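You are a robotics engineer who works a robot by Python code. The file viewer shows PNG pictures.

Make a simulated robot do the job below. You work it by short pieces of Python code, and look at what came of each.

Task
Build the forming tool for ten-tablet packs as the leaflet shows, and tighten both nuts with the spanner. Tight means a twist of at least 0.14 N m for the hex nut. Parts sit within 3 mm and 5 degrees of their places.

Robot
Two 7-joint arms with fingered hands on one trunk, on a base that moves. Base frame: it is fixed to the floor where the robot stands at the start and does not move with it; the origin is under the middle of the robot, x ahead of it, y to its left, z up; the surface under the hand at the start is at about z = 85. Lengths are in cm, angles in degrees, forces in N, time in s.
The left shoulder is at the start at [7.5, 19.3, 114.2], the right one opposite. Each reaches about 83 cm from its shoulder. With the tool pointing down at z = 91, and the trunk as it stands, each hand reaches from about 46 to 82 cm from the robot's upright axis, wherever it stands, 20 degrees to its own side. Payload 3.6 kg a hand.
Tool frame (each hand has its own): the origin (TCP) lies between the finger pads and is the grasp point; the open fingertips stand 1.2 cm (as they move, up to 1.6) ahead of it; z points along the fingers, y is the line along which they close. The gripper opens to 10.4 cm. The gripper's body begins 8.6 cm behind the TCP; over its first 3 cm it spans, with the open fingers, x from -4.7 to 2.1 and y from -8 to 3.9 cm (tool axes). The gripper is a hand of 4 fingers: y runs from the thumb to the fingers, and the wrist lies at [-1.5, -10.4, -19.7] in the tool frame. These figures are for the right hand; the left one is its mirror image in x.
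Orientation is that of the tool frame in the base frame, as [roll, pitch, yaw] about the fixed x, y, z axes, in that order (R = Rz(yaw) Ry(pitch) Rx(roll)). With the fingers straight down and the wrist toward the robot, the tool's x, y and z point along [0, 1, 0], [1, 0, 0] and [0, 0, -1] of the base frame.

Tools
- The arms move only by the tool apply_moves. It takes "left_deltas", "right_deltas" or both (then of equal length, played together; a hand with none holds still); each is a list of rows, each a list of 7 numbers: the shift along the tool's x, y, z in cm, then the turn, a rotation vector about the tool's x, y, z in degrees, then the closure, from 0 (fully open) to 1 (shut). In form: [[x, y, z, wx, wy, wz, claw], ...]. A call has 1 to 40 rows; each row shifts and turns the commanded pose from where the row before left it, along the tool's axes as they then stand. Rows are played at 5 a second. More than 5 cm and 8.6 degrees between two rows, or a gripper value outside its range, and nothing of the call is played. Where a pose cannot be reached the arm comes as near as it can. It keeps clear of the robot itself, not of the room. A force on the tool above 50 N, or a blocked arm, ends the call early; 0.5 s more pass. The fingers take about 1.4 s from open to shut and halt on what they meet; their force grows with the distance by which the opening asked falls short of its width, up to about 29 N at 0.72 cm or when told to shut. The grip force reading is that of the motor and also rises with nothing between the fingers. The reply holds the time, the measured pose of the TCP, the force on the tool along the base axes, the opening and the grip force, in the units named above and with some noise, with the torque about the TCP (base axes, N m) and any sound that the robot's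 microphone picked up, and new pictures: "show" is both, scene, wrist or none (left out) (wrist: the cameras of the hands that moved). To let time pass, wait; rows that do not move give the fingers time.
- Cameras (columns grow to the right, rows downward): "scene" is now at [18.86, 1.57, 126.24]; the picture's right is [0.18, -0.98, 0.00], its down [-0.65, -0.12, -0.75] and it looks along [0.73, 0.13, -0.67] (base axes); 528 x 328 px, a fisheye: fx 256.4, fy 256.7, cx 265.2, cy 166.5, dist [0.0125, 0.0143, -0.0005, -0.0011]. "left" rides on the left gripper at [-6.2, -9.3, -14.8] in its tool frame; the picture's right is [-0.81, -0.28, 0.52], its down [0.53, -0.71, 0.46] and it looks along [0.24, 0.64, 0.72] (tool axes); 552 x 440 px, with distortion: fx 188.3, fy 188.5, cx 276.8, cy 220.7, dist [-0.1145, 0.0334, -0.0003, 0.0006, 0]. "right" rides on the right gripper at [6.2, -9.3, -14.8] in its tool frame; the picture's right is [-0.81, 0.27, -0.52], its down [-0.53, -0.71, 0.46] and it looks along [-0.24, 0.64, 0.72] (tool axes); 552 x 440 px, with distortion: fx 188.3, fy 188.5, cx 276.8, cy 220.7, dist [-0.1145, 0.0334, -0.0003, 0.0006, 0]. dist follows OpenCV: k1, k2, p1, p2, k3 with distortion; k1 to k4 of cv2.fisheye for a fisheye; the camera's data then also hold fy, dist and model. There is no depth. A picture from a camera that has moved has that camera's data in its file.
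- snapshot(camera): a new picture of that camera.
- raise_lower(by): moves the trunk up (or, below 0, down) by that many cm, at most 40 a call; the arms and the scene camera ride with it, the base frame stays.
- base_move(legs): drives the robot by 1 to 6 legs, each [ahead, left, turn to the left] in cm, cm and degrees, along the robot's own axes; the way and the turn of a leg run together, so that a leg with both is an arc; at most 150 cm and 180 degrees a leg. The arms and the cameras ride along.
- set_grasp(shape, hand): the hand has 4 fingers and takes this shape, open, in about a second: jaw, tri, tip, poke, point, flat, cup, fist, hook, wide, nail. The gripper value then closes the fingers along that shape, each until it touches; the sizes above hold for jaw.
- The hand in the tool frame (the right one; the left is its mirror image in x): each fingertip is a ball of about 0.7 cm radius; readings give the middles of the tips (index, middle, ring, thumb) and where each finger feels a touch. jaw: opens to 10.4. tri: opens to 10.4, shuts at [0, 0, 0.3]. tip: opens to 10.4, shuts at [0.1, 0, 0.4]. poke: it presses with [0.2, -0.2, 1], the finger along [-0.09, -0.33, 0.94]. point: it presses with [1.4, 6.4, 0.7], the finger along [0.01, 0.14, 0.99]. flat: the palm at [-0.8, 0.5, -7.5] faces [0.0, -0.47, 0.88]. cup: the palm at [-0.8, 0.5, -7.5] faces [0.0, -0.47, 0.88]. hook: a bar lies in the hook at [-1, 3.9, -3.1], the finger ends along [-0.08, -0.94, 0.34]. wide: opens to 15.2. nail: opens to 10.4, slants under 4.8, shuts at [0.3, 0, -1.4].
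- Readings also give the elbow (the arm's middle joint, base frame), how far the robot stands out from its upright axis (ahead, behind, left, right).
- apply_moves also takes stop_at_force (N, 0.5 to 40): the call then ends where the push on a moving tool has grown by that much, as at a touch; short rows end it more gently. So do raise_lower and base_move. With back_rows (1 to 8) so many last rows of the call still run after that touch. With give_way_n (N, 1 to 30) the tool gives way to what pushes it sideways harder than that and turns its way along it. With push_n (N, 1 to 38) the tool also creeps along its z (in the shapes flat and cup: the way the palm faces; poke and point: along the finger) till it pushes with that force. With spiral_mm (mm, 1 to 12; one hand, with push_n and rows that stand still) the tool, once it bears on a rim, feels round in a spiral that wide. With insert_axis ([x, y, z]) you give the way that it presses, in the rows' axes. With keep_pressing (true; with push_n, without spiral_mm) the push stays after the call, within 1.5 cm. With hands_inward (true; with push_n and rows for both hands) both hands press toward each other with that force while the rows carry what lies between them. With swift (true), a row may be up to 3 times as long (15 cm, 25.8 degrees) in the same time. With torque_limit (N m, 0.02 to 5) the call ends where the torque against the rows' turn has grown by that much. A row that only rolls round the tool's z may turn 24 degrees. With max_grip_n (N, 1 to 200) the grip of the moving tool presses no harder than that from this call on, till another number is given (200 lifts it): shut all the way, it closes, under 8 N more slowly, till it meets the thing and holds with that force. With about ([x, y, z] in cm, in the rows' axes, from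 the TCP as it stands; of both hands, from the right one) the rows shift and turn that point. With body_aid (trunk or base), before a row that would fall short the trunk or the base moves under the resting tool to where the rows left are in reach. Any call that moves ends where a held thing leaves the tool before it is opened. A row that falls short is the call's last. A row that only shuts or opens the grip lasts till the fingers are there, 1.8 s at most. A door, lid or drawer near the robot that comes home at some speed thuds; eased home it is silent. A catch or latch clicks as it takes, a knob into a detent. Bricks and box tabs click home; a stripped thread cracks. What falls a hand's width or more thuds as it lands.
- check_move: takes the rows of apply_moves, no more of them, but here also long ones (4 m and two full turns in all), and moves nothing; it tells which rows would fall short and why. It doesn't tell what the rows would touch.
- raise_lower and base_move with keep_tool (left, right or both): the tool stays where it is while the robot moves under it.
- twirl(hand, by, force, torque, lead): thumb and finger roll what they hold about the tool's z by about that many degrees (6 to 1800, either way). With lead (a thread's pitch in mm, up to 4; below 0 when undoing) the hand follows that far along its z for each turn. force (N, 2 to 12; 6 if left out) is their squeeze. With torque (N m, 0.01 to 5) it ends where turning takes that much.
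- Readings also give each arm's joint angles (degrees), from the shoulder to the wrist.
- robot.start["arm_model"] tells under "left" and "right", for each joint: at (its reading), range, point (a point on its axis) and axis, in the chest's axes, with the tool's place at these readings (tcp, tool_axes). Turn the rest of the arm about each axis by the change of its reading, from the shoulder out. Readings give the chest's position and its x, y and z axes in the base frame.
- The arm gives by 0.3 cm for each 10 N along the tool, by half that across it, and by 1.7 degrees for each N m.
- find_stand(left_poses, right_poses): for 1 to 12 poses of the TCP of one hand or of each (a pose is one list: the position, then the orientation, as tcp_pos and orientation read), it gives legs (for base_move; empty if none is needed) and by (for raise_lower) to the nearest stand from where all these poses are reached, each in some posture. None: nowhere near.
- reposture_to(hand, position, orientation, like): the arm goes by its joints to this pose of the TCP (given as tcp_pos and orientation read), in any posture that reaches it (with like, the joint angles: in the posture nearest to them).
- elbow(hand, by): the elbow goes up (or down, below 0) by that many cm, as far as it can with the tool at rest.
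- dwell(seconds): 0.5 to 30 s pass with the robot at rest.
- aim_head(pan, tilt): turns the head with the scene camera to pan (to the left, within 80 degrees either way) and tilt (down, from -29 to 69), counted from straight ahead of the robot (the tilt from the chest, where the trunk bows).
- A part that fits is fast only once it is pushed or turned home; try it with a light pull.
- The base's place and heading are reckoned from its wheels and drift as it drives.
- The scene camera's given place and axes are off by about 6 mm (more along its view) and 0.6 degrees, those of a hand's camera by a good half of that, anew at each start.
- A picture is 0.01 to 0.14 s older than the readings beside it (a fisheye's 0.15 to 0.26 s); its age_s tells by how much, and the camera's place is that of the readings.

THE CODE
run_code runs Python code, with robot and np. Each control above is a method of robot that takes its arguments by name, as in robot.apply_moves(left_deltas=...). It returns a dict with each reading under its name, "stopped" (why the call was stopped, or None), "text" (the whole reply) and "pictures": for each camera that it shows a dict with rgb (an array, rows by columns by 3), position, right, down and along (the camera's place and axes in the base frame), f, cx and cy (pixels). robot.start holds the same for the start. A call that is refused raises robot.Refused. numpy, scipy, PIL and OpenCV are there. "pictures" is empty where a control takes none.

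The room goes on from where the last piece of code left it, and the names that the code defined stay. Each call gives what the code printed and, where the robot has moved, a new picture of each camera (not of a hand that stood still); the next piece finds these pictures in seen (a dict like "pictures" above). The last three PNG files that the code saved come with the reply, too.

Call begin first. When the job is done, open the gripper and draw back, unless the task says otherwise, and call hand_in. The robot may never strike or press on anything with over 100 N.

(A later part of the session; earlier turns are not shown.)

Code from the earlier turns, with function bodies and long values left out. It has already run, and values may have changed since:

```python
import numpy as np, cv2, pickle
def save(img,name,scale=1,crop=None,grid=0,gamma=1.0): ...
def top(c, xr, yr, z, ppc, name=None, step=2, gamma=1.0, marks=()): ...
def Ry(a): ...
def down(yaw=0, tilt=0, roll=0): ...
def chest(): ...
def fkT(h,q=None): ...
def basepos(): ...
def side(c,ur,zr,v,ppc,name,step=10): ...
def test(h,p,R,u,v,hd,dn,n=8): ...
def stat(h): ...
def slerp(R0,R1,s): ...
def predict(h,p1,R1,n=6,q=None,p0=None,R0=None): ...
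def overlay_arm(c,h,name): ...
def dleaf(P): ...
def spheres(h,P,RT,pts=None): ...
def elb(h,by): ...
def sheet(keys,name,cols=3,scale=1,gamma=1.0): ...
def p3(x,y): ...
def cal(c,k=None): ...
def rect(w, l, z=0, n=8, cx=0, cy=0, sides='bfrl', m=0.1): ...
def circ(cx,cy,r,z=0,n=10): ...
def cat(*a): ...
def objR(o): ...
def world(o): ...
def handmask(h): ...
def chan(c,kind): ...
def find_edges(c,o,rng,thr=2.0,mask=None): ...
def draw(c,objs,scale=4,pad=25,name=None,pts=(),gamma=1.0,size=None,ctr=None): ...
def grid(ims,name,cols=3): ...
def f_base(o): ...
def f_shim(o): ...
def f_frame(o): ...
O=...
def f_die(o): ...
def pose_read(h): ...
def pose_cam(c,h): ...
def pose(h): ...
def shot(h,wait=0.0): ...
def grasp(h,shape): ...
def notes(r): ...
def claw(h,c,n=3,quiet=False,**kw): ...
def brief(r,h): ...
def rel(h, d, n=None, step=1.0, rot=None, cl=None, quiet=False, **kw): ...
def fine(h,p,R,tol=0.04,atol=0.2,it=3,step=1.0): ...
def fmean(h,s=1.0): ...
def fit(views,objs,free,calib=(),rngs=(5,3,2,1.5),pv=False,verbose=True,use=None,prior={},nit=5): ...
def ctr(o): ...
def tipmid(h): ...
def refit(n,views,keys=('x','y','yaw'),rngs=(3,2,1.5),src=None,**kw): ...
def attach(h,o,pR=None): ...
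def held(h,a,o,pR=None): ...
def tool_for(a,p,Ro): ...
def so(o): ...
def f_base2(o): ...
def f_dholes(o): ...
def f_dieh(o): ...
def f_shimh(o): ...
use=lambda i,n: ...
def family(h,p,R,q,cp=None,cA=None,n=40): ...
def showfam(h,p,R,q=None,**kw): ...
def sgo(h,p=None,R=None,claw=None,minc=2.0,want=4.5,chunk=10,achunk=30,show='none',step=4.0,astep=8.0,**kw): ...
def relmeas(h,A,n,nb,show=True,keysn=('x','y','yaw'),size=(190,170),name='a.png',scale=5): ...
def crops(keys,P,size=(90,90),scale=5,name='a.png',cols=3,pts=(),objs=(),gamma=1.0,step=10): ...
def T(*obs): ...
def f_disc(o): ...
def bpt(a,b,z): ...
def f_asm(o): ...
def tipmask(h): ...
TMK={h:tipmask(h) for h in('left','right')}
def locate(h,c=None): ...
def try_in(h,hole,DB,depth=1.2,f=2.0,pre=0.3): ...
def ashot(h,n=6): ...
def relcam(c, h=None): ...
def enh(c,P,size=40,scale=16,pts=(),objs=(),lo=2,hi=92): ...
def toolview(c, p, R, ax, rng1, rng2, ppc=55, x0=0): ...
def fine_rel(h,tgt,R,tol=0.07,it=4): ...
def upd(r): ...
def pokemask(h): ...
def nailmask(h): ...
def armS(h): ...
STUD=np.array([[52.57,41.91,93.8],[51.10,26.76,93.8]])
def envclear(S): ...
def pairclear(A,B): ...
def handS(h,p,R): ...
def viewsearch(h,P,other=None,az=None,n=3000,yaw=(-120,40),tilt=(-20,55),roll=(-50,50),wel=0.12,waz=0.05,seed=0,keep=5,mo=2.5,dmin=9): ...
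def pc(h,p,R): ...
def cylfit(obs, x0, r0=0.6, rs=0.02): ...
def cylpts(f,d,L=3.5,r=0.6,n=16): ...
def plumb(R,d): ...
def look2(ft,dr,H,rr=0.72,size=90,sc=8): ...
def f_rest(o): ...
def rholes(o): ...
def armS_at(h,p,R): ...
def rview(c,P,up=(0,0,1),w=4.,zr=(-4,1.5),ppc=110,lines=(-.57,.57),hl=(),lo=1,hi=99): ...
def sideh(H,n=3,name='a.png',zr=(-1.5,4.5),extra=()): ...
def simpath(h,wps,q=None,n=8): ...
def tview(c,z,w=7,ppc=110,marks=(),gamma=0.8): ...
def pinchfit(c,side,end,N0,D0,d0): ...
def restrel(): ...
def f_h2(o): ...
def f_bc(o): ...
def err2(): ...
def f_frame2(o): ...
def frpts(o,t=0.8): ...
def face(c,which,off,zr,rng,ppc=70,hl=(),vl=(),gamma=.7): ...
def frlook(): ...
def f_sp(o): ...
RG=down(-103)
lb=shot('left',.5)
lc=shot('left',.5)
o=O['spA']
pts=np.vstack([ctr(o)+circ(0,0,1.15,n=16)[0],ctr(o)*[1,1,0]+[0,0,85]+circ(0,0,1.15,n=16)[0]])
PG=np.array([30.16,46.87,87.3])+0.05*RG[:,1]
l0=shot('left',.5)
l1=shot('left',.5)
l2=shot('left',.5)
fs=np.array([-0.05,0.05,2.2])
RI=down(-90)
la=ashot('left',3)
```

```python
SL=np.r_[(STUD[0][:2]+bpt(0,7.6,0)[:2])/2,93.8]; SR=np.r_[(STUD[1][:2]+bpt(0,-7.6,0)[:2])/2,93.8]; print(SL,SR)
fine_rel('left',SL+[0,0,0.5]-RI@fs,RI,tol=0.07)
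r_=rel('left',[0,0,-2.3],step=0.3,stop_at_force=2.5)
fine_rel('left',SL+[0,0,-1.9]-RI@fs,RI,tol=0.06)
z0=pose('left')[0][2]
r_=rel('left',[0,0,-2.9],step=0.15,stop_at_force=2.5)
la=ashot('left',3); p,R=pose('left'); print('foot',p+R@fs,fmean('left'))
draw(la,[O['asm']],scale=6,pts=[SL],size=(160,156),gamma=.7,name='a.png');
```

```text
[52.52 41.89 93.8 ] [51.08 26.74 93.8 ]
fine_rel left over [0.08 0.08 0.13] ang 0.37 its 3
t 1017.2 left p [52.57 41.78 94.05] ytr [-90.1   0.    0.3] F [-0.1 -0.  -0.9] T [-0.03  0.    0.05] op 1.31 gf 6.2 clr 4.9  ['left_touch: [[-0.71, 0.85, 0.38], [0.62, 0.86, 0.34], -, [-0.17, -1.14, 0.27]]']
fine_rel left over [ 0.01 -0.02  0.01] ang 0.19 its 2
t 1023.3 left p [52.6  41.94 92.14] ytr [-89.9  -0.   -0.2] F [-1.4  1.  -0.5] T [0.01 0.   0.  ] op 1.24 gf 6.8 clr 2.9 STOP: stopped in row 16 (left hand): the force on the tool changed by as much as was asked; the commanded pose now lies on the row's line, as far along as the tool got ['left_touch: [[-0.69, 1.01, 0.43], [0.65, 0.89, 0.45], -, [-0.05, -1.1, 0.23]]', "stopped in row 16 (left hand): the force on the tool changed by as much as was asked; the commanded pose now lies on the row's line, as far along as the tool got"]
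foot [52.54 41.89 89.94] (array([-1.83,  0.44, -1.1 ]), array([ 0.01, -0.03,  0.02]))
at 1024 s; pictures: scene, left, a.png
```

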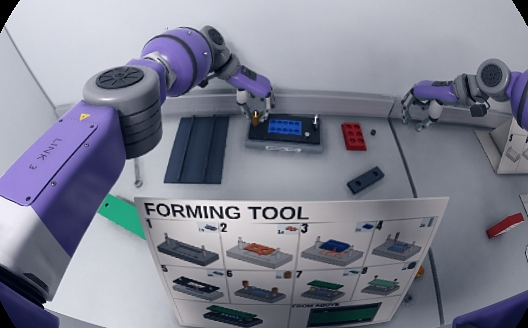

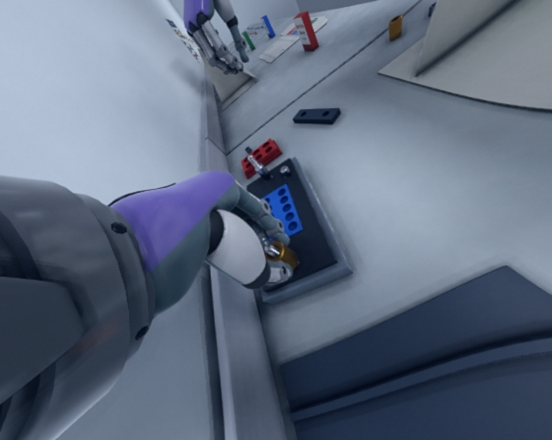

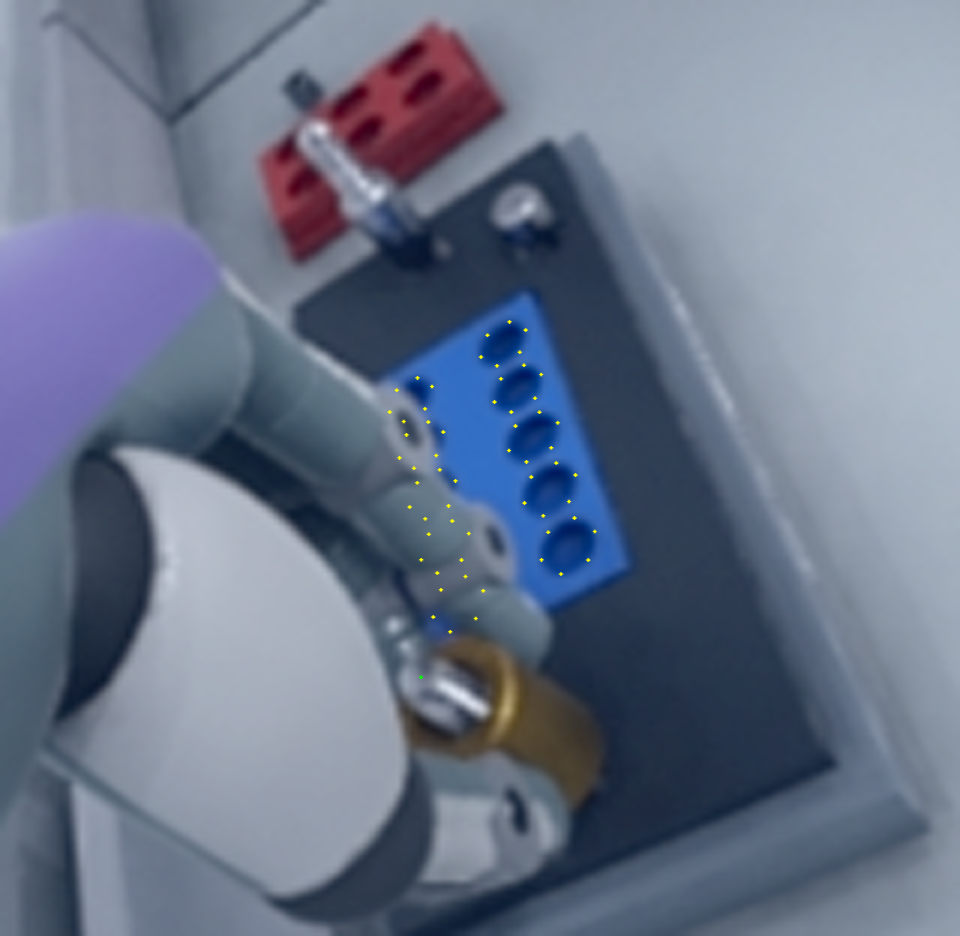

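```python
elb('left',3)
r_=rel('left',[-0.08,0.02,-0.95],step=0.15,stop_at_force=4)
claw('left',0.68,n=4)
r_=rel('left',[0,0,6.5],step=1,stop_at_force=4)
la=shot('left',.5)
o=refit('spA',[la],keys=('z',),src=dict(O['spA'],x=SL[0],y=SL[1],z=91.85))
draw(la,[O['asm']],scale=6,pts=np.vstack([SL*[1,1,0]+[0,0,z]+circ(0,0,1.15,n=16)[0] for z in (88.95,91.85)]),size=(160,156),gamma=.7,name='a.png');
```

```text
left q [  97.    1. -122.   16.  158.  -68.  -91.] clear 3.4 el [ 26.7  56.1 119.7]
t 1027.9 left p [52.52 41.92 91.28] ytr [-89.9  -0.1  -0.1] F [-0.5  0.5 -1. ] T [-0.02  0.    0.01] op 1.42 gf 5.8 clr 2.4  ['left_touch: [[-0.7, 1.08, 0.39], [0.53, 0.9, 0.44], -, [-0.11, -1.04, 0.28]]']
left claw 0.68 op 3.16 gf 0.0 tips [[-0.82, 2.42, 0.4], [0.83, 2.42, 0.35], [2.44, -0.76, -5.63], [-0.03, -2.49, 0.36]] F [-0.3 -0.2 -0.4] ['left_mean force: [0.0, 0.09, -0.09]', 'right_mean force: [0.36, -0.02, 0.03]']
t 1033.4 left p [52.49 41.65 97.85] ytr [-90.   -0.3  -0.1] F [0.3 0.2 0.4] T [-0.   -0.03  0.01] op 3.16 gf 0.0 clr 7.0  []
n 13 med|res| 0.29 spA z=92.02(0.04)
at 1034 s; pictures: scene, left, a.png
```

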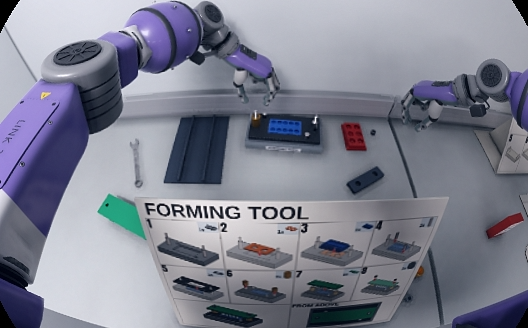

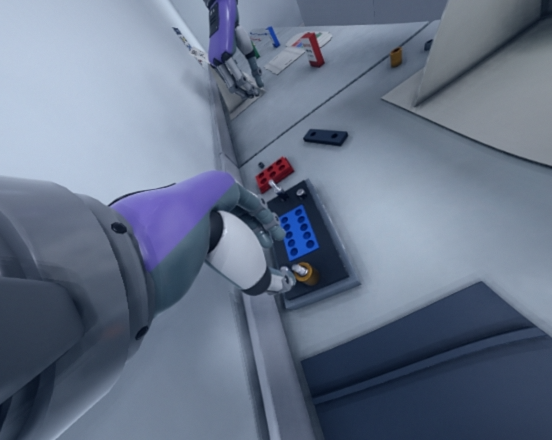

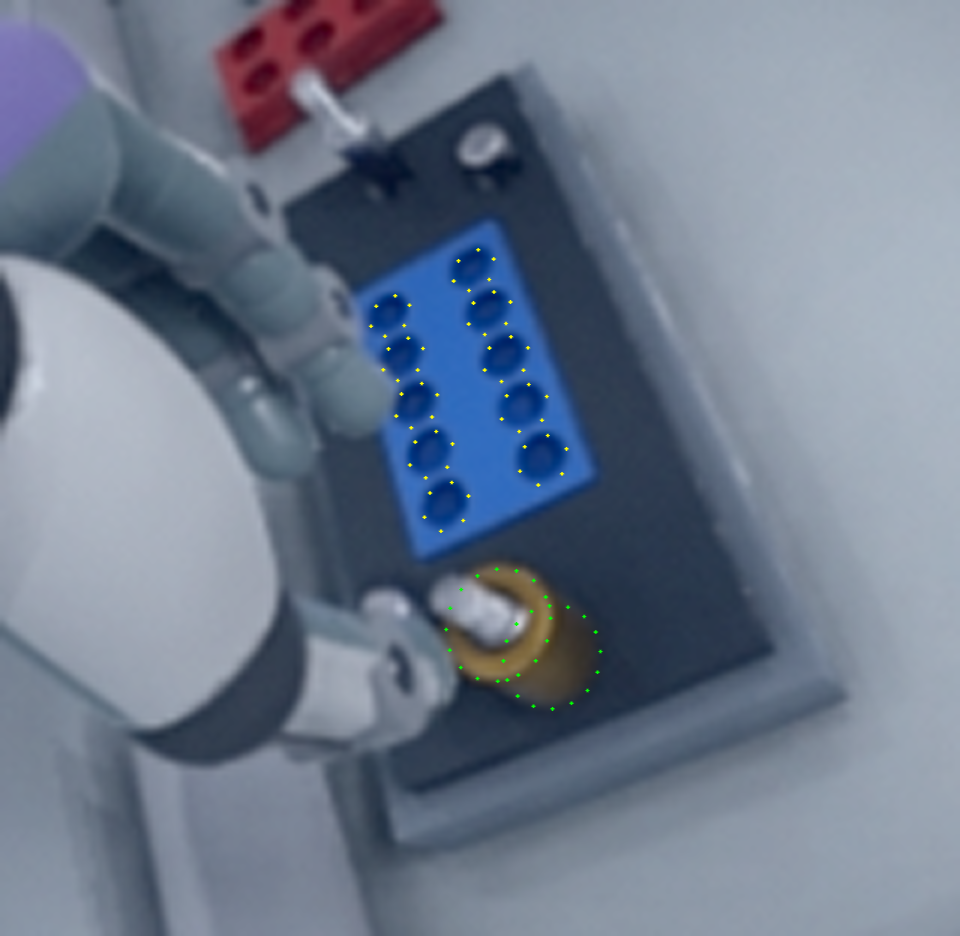

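```python
sgo('left',[47,50,101],down(-60))
sgo('left',[40,68,102],down(-20))
cp,cA=chest(); print('chest',cp,'shoulder',fkT('right')[2][1],'base',basepos())
for yw in (45,60,75,90,105,120):
    print(yw); simpath('right',[([30,0,100],down(60)),([18,2,96],down(yw)),([13,6,87.3],down(yw))])
```

```text
left at [ 47.27  49.95 100.81] [-59.9   0.1  -0.3] q [ 118.   39. -119.   87.  119.  -35.  -29.] clear 16.3 op 3.16 F [ 0.1  0.7 -0.4]
left at [ 40.06  67.85 102.21] [-19.8   0.1  -0.2] q [ 127.   74. -122.  113.   75.  -41.   25.] clear 12.8 op 3.16 F [0.4 0.4 0.6]
chest [ -5.49  38.54 127.15] shoulder [ -3.31  19.31 126.56] base [-7.61 38.21  0.7 ]
45
   [ 30   0 100] [60. -0.  0.] q [ 135.   95. -128.  103.  118.  -59.  -62.] clr 13.1 err 0.00 min|q6| 39 el [ -2. -12. 125.]
   [18  2 96] [45. -0.  0.] q [ 127.  124. -123.  128.   97.  -55.  -46.] clr 5.8 err 0.00 min|q6| 55 el [-17.  -8. 120.]
   [13.   6.  87.3] [45. -0.  0.] q [ 125.  129. -143.  130.   84.  -40.  -49.] clr 1.7 err 0.00 min|q6| 40 el [-20.  -6. 119.]
60
   [ 30   0 100] [60. -0.  0.] q [ 135.   95. -128.  103.  118.  -59.  -62.] clr 13.1 err 0.00 min|q6| 39 el [ -2. -12. 125.]
   [18  2 96] [60. -0.  0.] q [ 129.  119. -125.  123.  105.  -62.  -62.] clr 4.8 err 0.00 min|q6| 59 el [-14.  -9. 120.]
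   [13.   6.  87.3] [60. -0.  0.] q [ 127.  123. -143.  126.   94.  -46.  -66.] clr 0.8 err 0.00 min|q6| 46 el [-17.  -8. 119.]
75
   [ 30   0 100] [60. -0.  0.] q [ 135.   95. -128.  103.  118.  -59.  -62.] clr 13.1 err 0.00 min|q6| 39 el [ -2. -12. 125.]
   [18  2 96] [75. -0.  0.] q [ 130.  113. -127.  118.  111.  -68.  -75.] clr 4.1 err 0.00 min|q6| 60 el [-12. -10. 121.]
   [13.   6.  87.3] [75. -0.  0.] q [ 128.  116. -144.  122.  102.  -52.  -80.] clr 0.1 err 0.00 min|q6| 52 el [-14. -10. 120.]
90
   [ 30   0 100] [60. -0.  0.] q [ 135.   95. -128.  103.  118.  -59.  -62.] clr 13.1 err 0.00 min|q6| 39 el [ -2. -12. 125.]
   [18  2 96] [90. -0.  0.] q [ 131.  107. -129.  114.  115.  -74.  -88.] clr 3.7 err 0.00 min|q6| 61 el [ -9. -11. 122.]
   [13.   6.  87.3] [90. -0.  0.] q [ 127.  108. -146.  119.  107.  -56.  -92.] clr -0.3 err 0.00 min|q6| 56 el [-10. -11. 122.]
105
   [ 30   0 100] [60. -0.  0.] q [ 135.   95. -128.  103.  118.  -59.  -62.] clr 13.1 err 0.00 min|q6| 39 el [ -2. -12. 125.]
   [18  2 96] [105.  -0.   0.] q [ 132.  101. -131.  111.  117.  -79.  -99.] clr 3.6 err 0.00 min|q6| 62 el [ -6. -12. 123.]
   [13.   6.  87.3] [105.  -0.   0.] q [ 125.  100. -146.  117.  111.  -59. -103.] clr -0.4 err 0.02 min|q6| 59 el [ -5. -12. 123.]
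120
   [ 30   0 100] [60. -0.  0.] q [ 135.   95. -128.  103.  118.  -59.  -62.] clr 13.1 err 0.00 min|q6| 39 el [ -2. -12. 125.]
   [18  2 96] [120.  -0.   0.] q [ 131.   95. -133.  110.  118.  -84. -110.] clr 3.8 err 0.00 min|q6| 62 el [ -2. -12. 125.]
   [13.   6.  87.3] [120.  -0.   0.] q [ 122.   92. -145.  116.  113.  -62. -112.] clr -0.2 err 0.00 min|q6| 62 el [ -2. -12. 124.]
at 1038 s; pictures: scene, left
```

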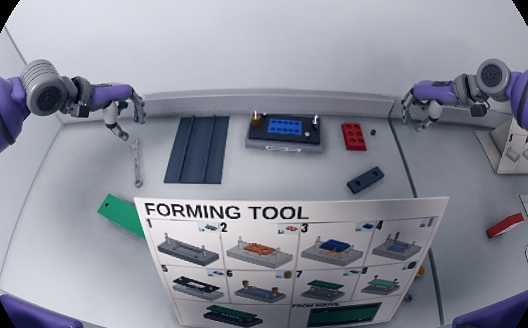

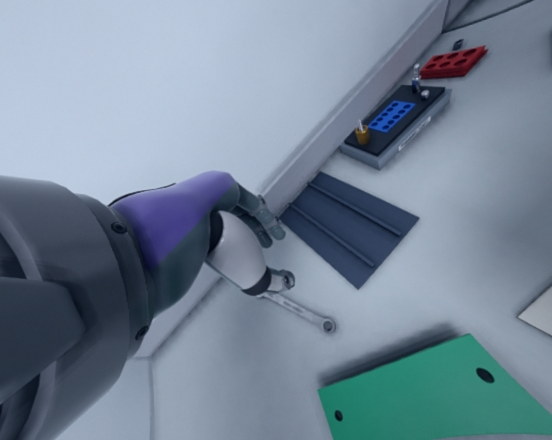

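```python
claw('right',0.6,n=3)
sgo('right',[30,0,100],down(55))
sgo('right',[20,0,97],down(50)); ra=shot('right',.5)
sgo('right',[15,1.5,95],down(45)); rb=shot('right',.5)
sheet([ra,rb],'b.png',2,1.5)
grid([top(cal(c),(0,20),(0,18),85,45,step=2,gamma=.7) for c in (ra,rb)],'a.png',2)
```

```text
right claw 0.6 op 4.01 gf 0.0 tips [[0.92, 2.86, 0.37], [-0.91, 2.72, 0.39], [-2.52, -0.61, -5.51], [-0.06, -2.83, 0.28]] F [0.8 0.2 0.7] ['left_mean force: [0.01, 0.05, -0.16]', 'right_mean force: [-0.06, -0.2, -0.07]']
right at [30.05 -0.16 99.94] [55.2  0.1  0. ] q [ 126.   96. -120.  105.  116.  -56.  -57.] clear 13.5 op 4.0 F [-0.2  0.   0.3]
right at [20.04  0.12 96.95] [50.  -0.1 -0.1] q [ 121.  117. -117.  121.  106.  -54.  -54.] clear 7.7 op 4.0 F [ 0.6 -0.2 -1.1]
right at [14.75  1.53 94.96] [44.9  0.2  0.2] q [ 118.  128. -121.  129.  100.  -51.  -53.] clear 6.4 op 4.0 F [-0.8  0.4  0. ]
at 1044 s; pictures: scene, right, b.png, a.png
```

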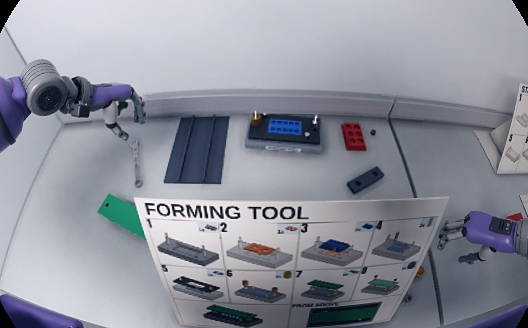

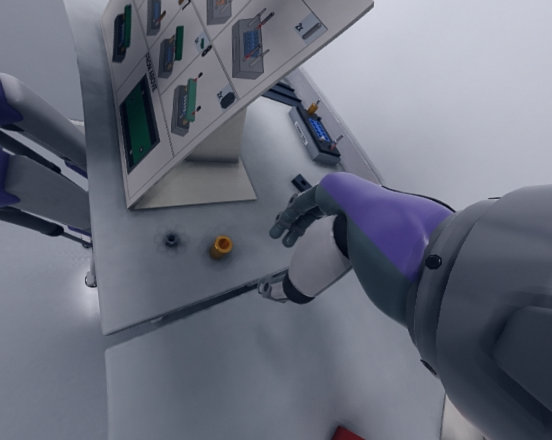

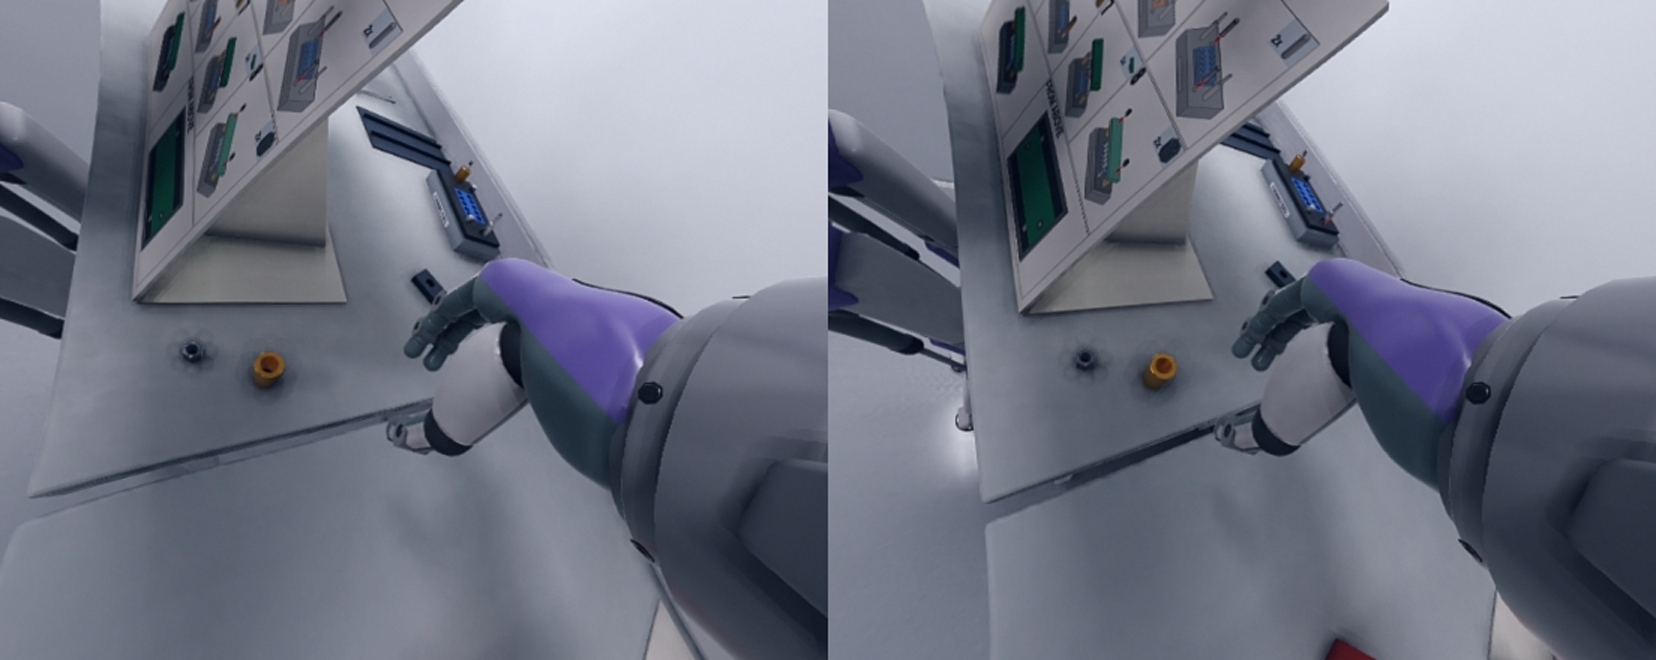

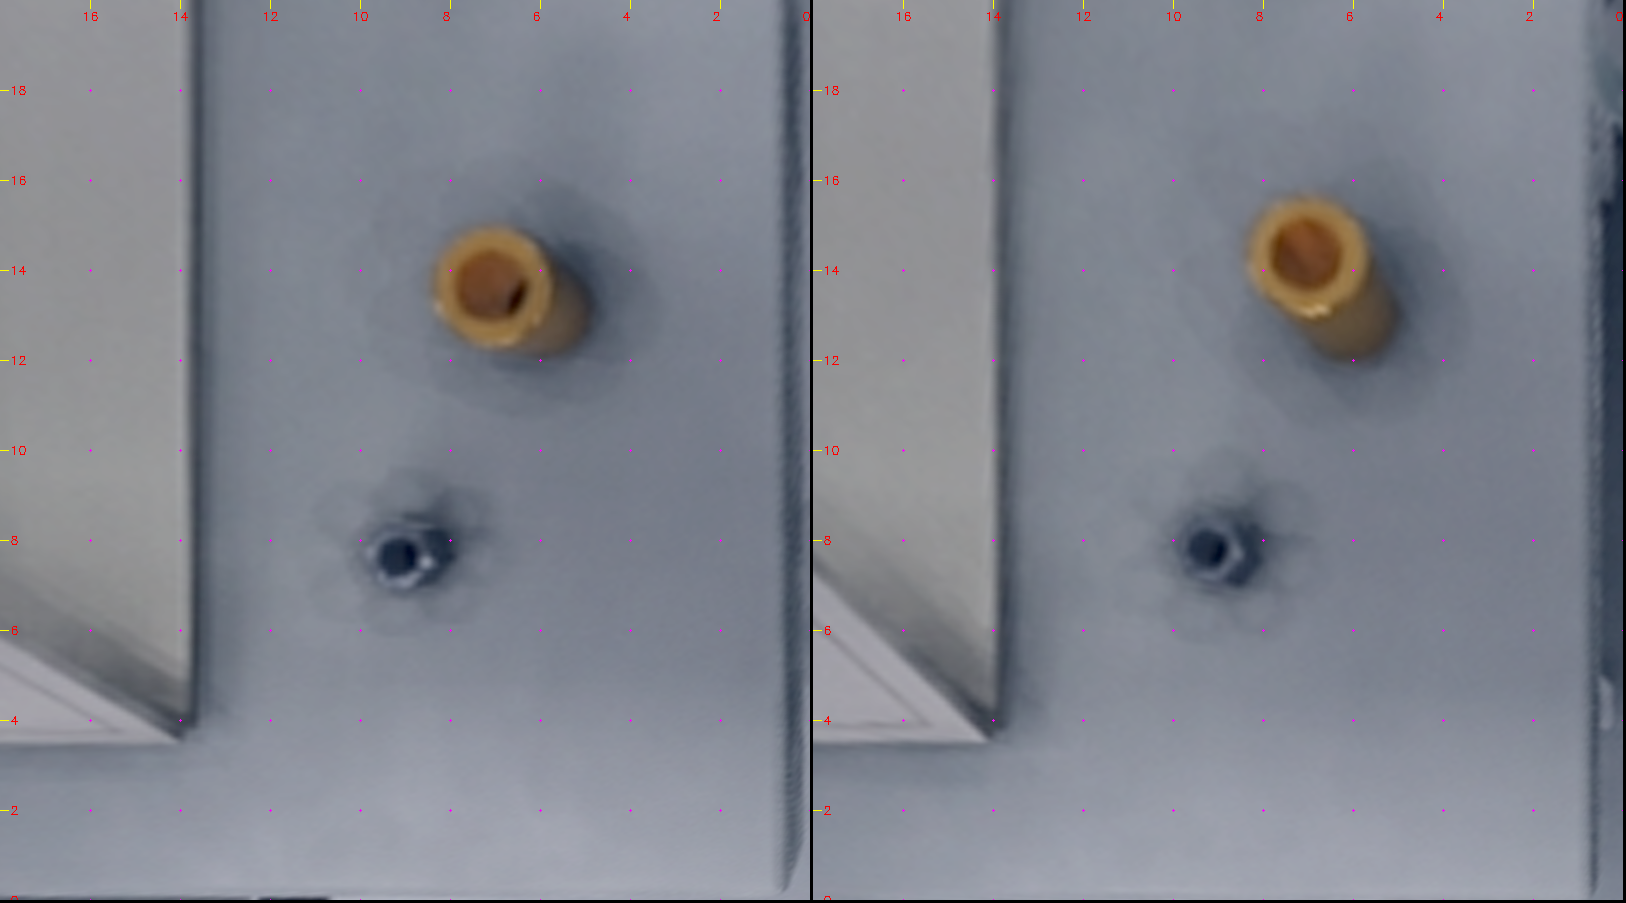

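```python
LV=(13.6,55.5)
O['spB']=refit('spA',[ra,rb],keys=('x','y'),src=dict(O['spA'],x=13.1,y=6.0,z=87.95,ch='gray',ri=.68),rngs=(3,2,1.5))
RG=down(42); PG=np.array([O['spB']['x'],O['spB']['y'],87.3])
sgo('right',PG+[0,0,4],RG,step=1.5,minc=1.5)
rc=shot('right',.5); o=refit('spB',[rc],keys=('x','y')); PG=np.array([o['x'],o['y'],87.3])
sgo('right',PG,RG,step=0.8,stop_at_force=3,minc=1.5)
fine('right',PG,RG,tol=0.1)
l0=shot('right',.5)
claw('right',1.0,n=10,max_grip_n=6)
l1=shot('right',.5)
r_=rel('right',[0,-0.5,3.0],step=0.5,stop_at_force=4)
l2=shot('right',.5)
grid([tview(c,-0.7,w=5,ppc=120) for c in (l0,l1,l2)],'a.png',3)
```

```text
n 28 med|res| 0.43 spA x=13.12(0.01) y=6.07(0.02)
right at [13.13  6.13 91.32] [42.   0.1  0.3] q [  90.  117. -118.  136.   89.  -21.  -40.] clear 2.3 op 4.0 F [ 0.6 -0.5  0. ]
n 14 med|res| 0.41 spB x=13.12(0.02) y=6.02(0.02)
right at [13.14  6.19 87.19] [42.1 -0.2 -0.2] q [ 40. 106. -87. 131. 109.   4. -55.] clear 2.4 op 4.0 F [ 1.   0.1 -1.1]
right fine [13.17  6.16 87.3 ] [42.1  0.4 -0.1] err [0.05 0.14 0.  ] clr 2.2
right claw 1.0 op 1.38 gf 4.4 tips [[0.86, 1.16, 0.4], [-0.94, 1.19, 0.37], [-2.49, -0.59, -6.18], [-0.05, -1.94, 0.29]] F [0.3 0.2 0.8] ['left_mean force: [0.08, -0.06, 0.09]', 'right_mean force: [0.01, -0.22, 0.35]', 'right_touch: [[0.56, 0.69, 0.42], [-0.6, 0.76, 0.36], -, [0.12, -1.27, 0.28]]']
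t 1058.5 right p [13.05  5.54 90.23] ytr [42.   0.4  0.1] F [ 0.9  0.9 -0.6] T [0.01 0.01 0.02] op 1.4 gf 6.5 clr 2.8  ['right_touch: [[0.56, 0.7, 0.34], [-0.74, 0.8, 0.4], -, [-0.13, -1.37, 0.35]]']
at 1059 s; pictures: scene, right, a.png
```

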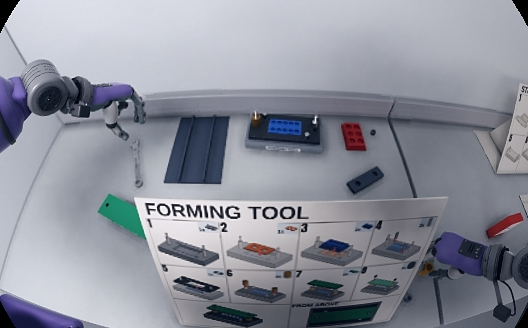

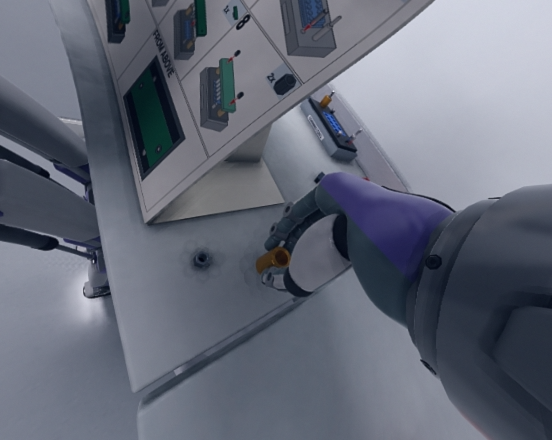

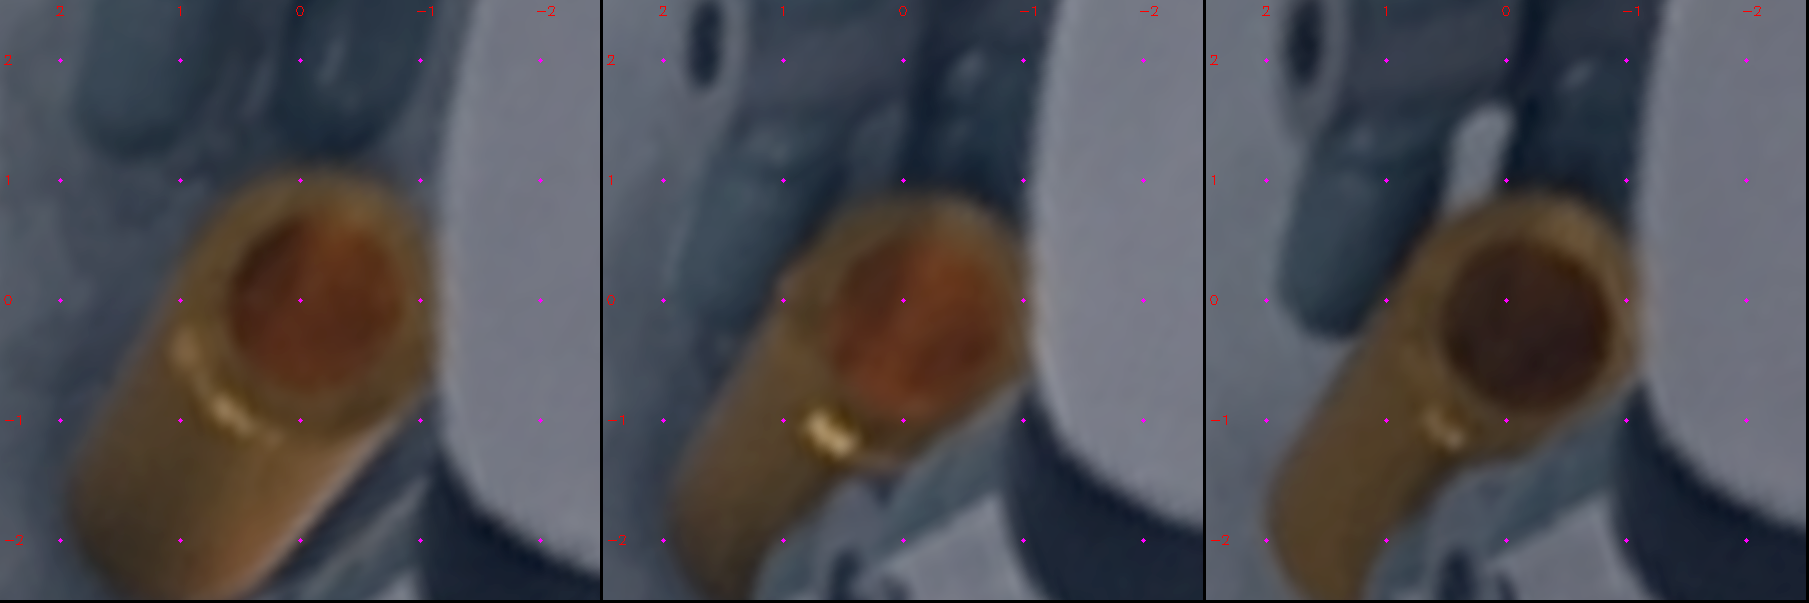

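```python
fs=np.array([-0.15,-0.2,2.25]); RI=down(20)
elb('right',8)
sgo('right',[15,1.5,94],RG,step=2,minc=1.5)
sgo('right',[32,1,98],down(45),step=2.5)
sgo('right',[45,15,99],RI,step=2.5)
sgo('right',SR+[0,0,2.0]-RI@fs,RI,step=2,stop_at_force=4)
fine_rel('right',SR+[0,0,0.6]-RI@fs,RI,tol=0.07)
ra=ashot('right',3)
grid([tview(ra,-0.7,w=6,ppc=130),draw(ra,[O['asm']],scale=5,pts=[SL,SR],size=(160,156),gamma=.7)],'a.png',2)
```

```text
right q [ 59. 112. -99. 134. 108.  -5. -55.] clear 2.8 el [ -9.2 -10.9 132.6]
right at [14.95  1.58 94.32] [42.3 -0.  -0.2] q [ 66. 118. -94. 130. 128. -19. -70.] clear 6.7 op 1.41 F [-0.7 -0.5 -0.1]
right at [31.84  0.75 97.95] [44.8 -0.3 -0.1] q [ 61.  94. -62. 107. 113. -41. -45.] clear 12.9 op 1.39 F [-0.3  0.8 -0.4]
right at [44.93 15.27 98.98] [20.   0.1  0.1] q [ 71.  60. -58. 106.  59. -60.  24.] clear 8.1 op 1.39 F [-1.   0.9 -0.7]
right at [51.29 27.   97.86] [20.  -0.1  0.1] q [ 94.  41. -87.  91.  57. -54.  39.] clear 7.4 op 1.28 F [-0.8 -0.7 -1. ]
fine_rel left over [-0.05 -0.02  0.11] ang 0.4 its 1
at 1076 s; pictures: scene, right, a.png
```

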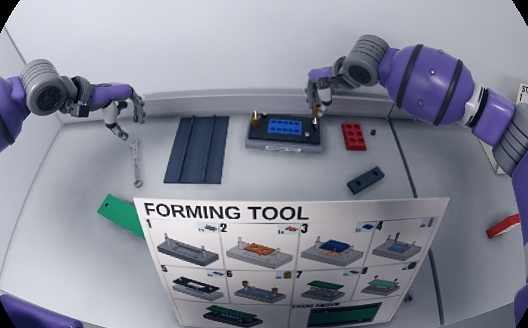

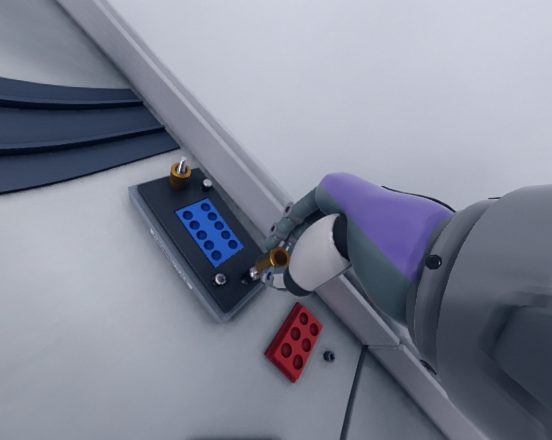

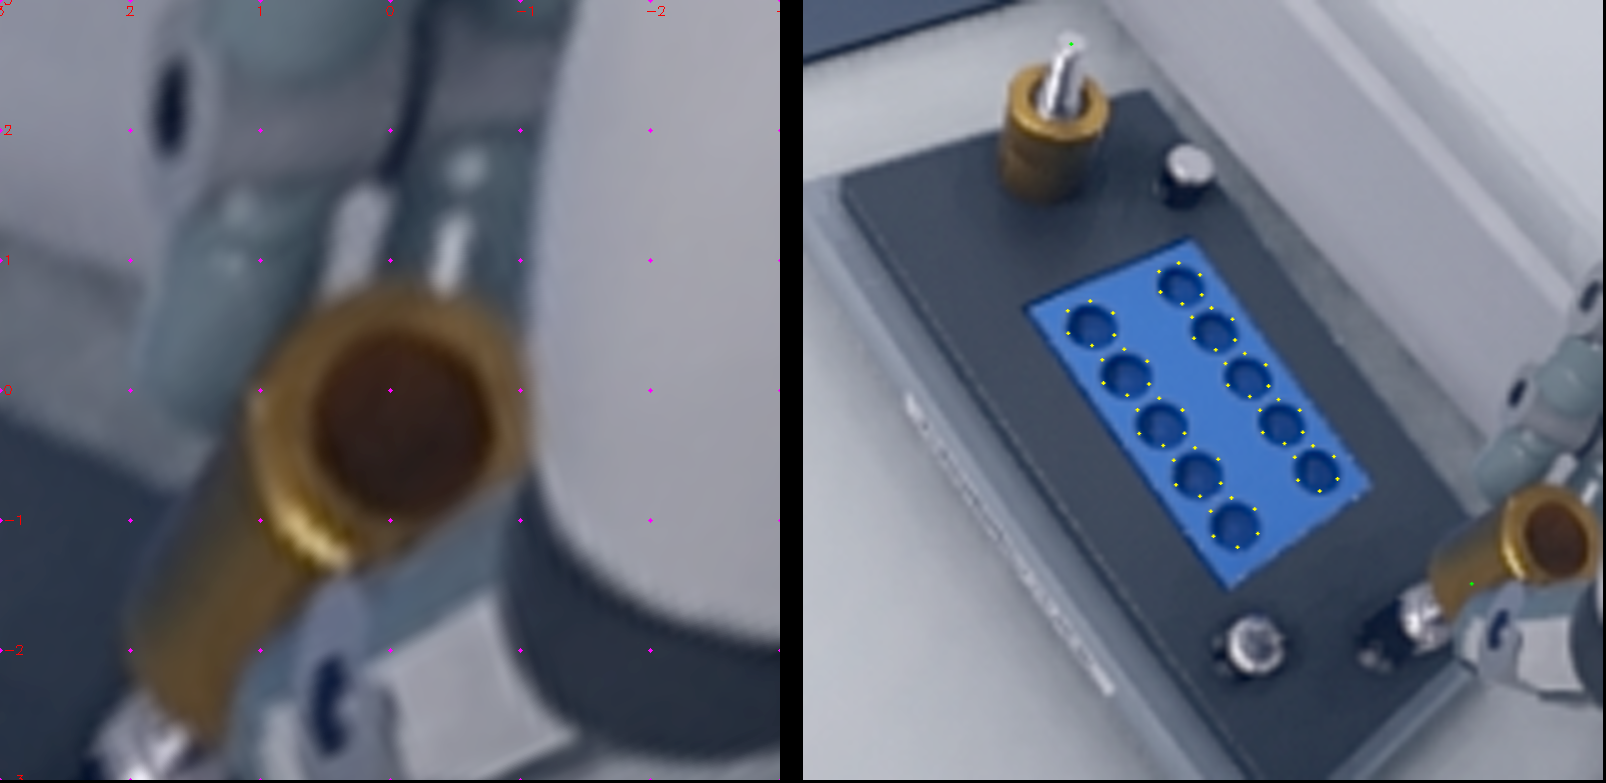

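```python
fs=np.array([-0.1,-0.25,2.25])
elb('right',6)
r_=rel('right',[0,0,-2.3],step=0.3,stop_at_force=2.5)
fine_rel('right',SR+[0,0,-1.9]-RI@fs,RI,tol=0.06)
r_=rel('right',[0,0,-2.85],step=0.15,stop_at_force=3)
ra=ashot('right',3); p,R=pose('right'); print('foot',p+R@fs,fmean('right'))
draw(ra,[O['asm']],scale=6,pts=[SR],size=(160,156),gamma=.7,name='a.png');
```

```text
right q [ 108.   39. -110.   90.   62.  -42.   49.] clear 9.9 el [ 22.9   2.3 126. ]
t 1079.4 right p [51.18 26.86 94.23] ytr [20.  -0.3 -0.3] F [ 0.1 -0.6 -1.7] T [-0.04  0.02 -0.05] op 1.43 gf 5.7 clr 8.8  ['right_touch: [[0.73, 0.77, 0.42], [-0.64, 0.7, 0.45], -, [0.11, -1.28, 0.25]]']
fine_rel left over [ 0.04  0.01 -0.09] ang 0.38 its 0
t 1084.0 right p [51.15 26.83 91.49] ytr [20.  -0.3 -0.4] F [ 0.4 -0.3 -1. ] T [-0.02 -0.02  0.  ] op 1.57 gf 6.2 clr 7.8  ['right_touch: [[0.67, 0.66, 0.43], [-0.56, 0.7, 0.47], -, [0.04, -1.24, 0.25]]']
foot [50.94 26.64 89.25] (array([ 1.36, -0.29, -1.3 ]), array([ 0.02, -0.02,  0.  ]))
at 1085 s; pictures: scene, right, a.png
```

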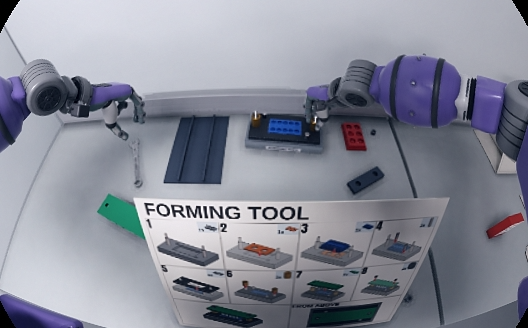

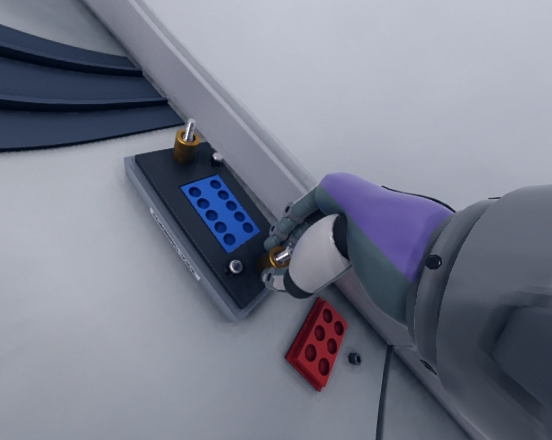

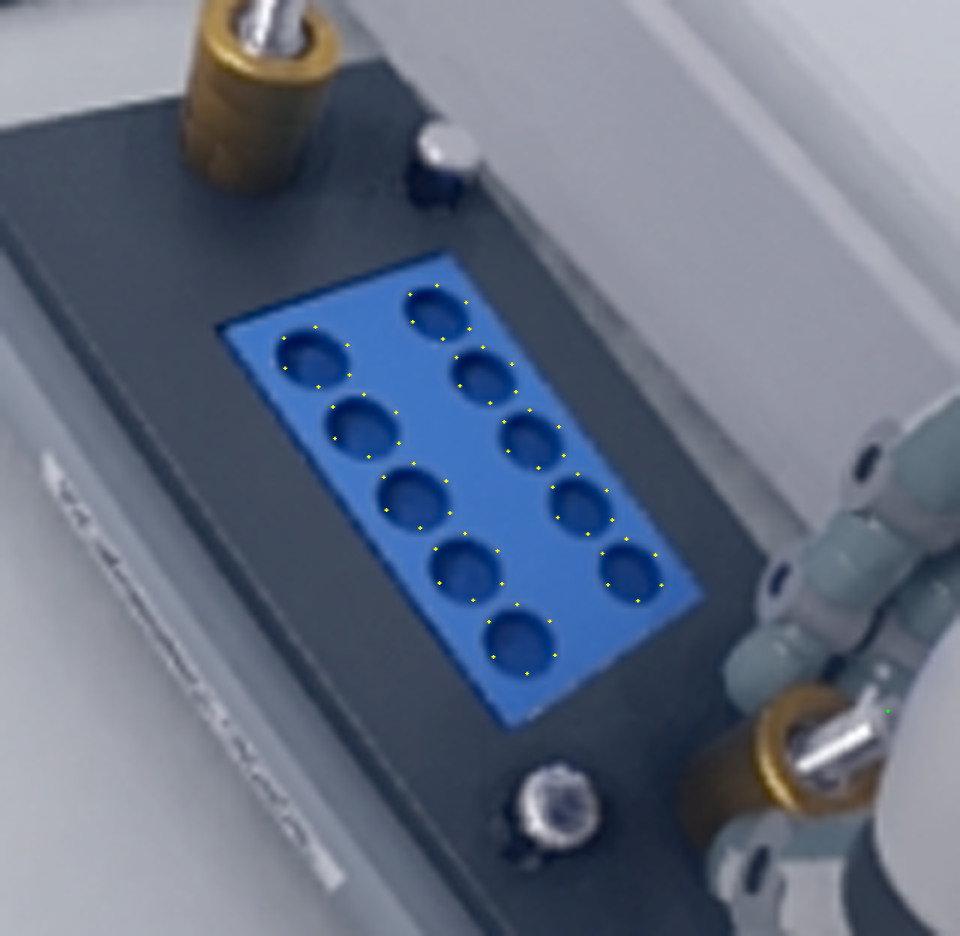

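```python
r_=rel('right',[0.03,0,-0.22],step=0.11,stop_at_force=3,quiet=True)
claw('right',0.68,n=4)
r_=rel('right',[0,0,6.5],step=1,stop_at_force=4)
sgo('right',[48,11,100],down(25,4,-15))
sgo('right',[52,12,97],down(36,12,-30))
sgo('right',[52,13,93.5],down(50,16,-36),step=1.5,astep=4,stop_at_force=4)
rw=ashot('right',4); rw['mask']=TMK['right']; oa=refit('asm',[rw],keys=('x','y','z'))
grid([rview(rw,S_*[1,1,0]+[0,0,88.95],w=5,zr=(-1.5,6),ppc=100,lines=(-1.15,1.15),hl=(0,3,4.85)) for S_ in (SL,SR)],'a.png',2)
sgo('left',[33,76,101],down(-20)); la=shot('left',.5)
save(top(cal(la),(16,38),(58,86),88.5,36,step=2,gamma=.8),'b.png')
```

```text
right claw 0.68 op 3.44 gf 0.2 tips [[0.81, 2.35, 0.43], [-0.81, 2.4, 0.39], [-2.49, -0.69, -5.66], [-0.03, -2.47, 0.31]] F [-0.1 -0.3 -0.4] ['left_mean force: [-0.12, -0.03, 0.02]', 'right_mean force: [-0.05, -0.14, 0.09]']
t 1090.7 right p [51.33 26.98 97.69] ytr [20.1 -0.3 -0.3] F [-0.3 -0.1 -0.4] T [0.01 0.04 0.01] op 3.44 gf 0.0 clr 10.4  []
right at [47.86 11.06 99.89] [ 25.2   4.  -14.9] q [ 115.   63. -115.  106.   51.  -40.   35.] clear 11.2 op 3.44 F [0.7 1.2 0. ]
right at [52.17 12.04 97.08] [ 35.9  11.9 -30.3] q [ 102.   59. -110.  102.   18.  -35.   46.] clear 7.9 op 3.44 F [-0.9 -0.7  0.2]
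right at [51.78 12.81 93.46] [ 49.9  16.3 -36. ] q [  87.   61. -100.   97.   -8.  -20.   54.] clear 7.2 op 3.44 F [ 0.2  0.4 -0.4]
n 55 med|res| 0.15 asm x=51.94(0.10) y=34.42(0.12) z=88.14(0.06)
picture right = [ 0.84 -0.54  0.  ] elev 16 dist 35.5
picture right = [ 0.62 -0.78  0.  ] elev 24 dist 23.8
left at [ 32.91  76.   101.15] [-20.   -0.3   0.3] q [ 127.   94. -120.  117.   82.  -45.    4.] clear 16.3 op 3.16 F [ 0.1 -0.1  0.5]
at 1098 s; pictures: scene, right, left, a.png, b.png
```

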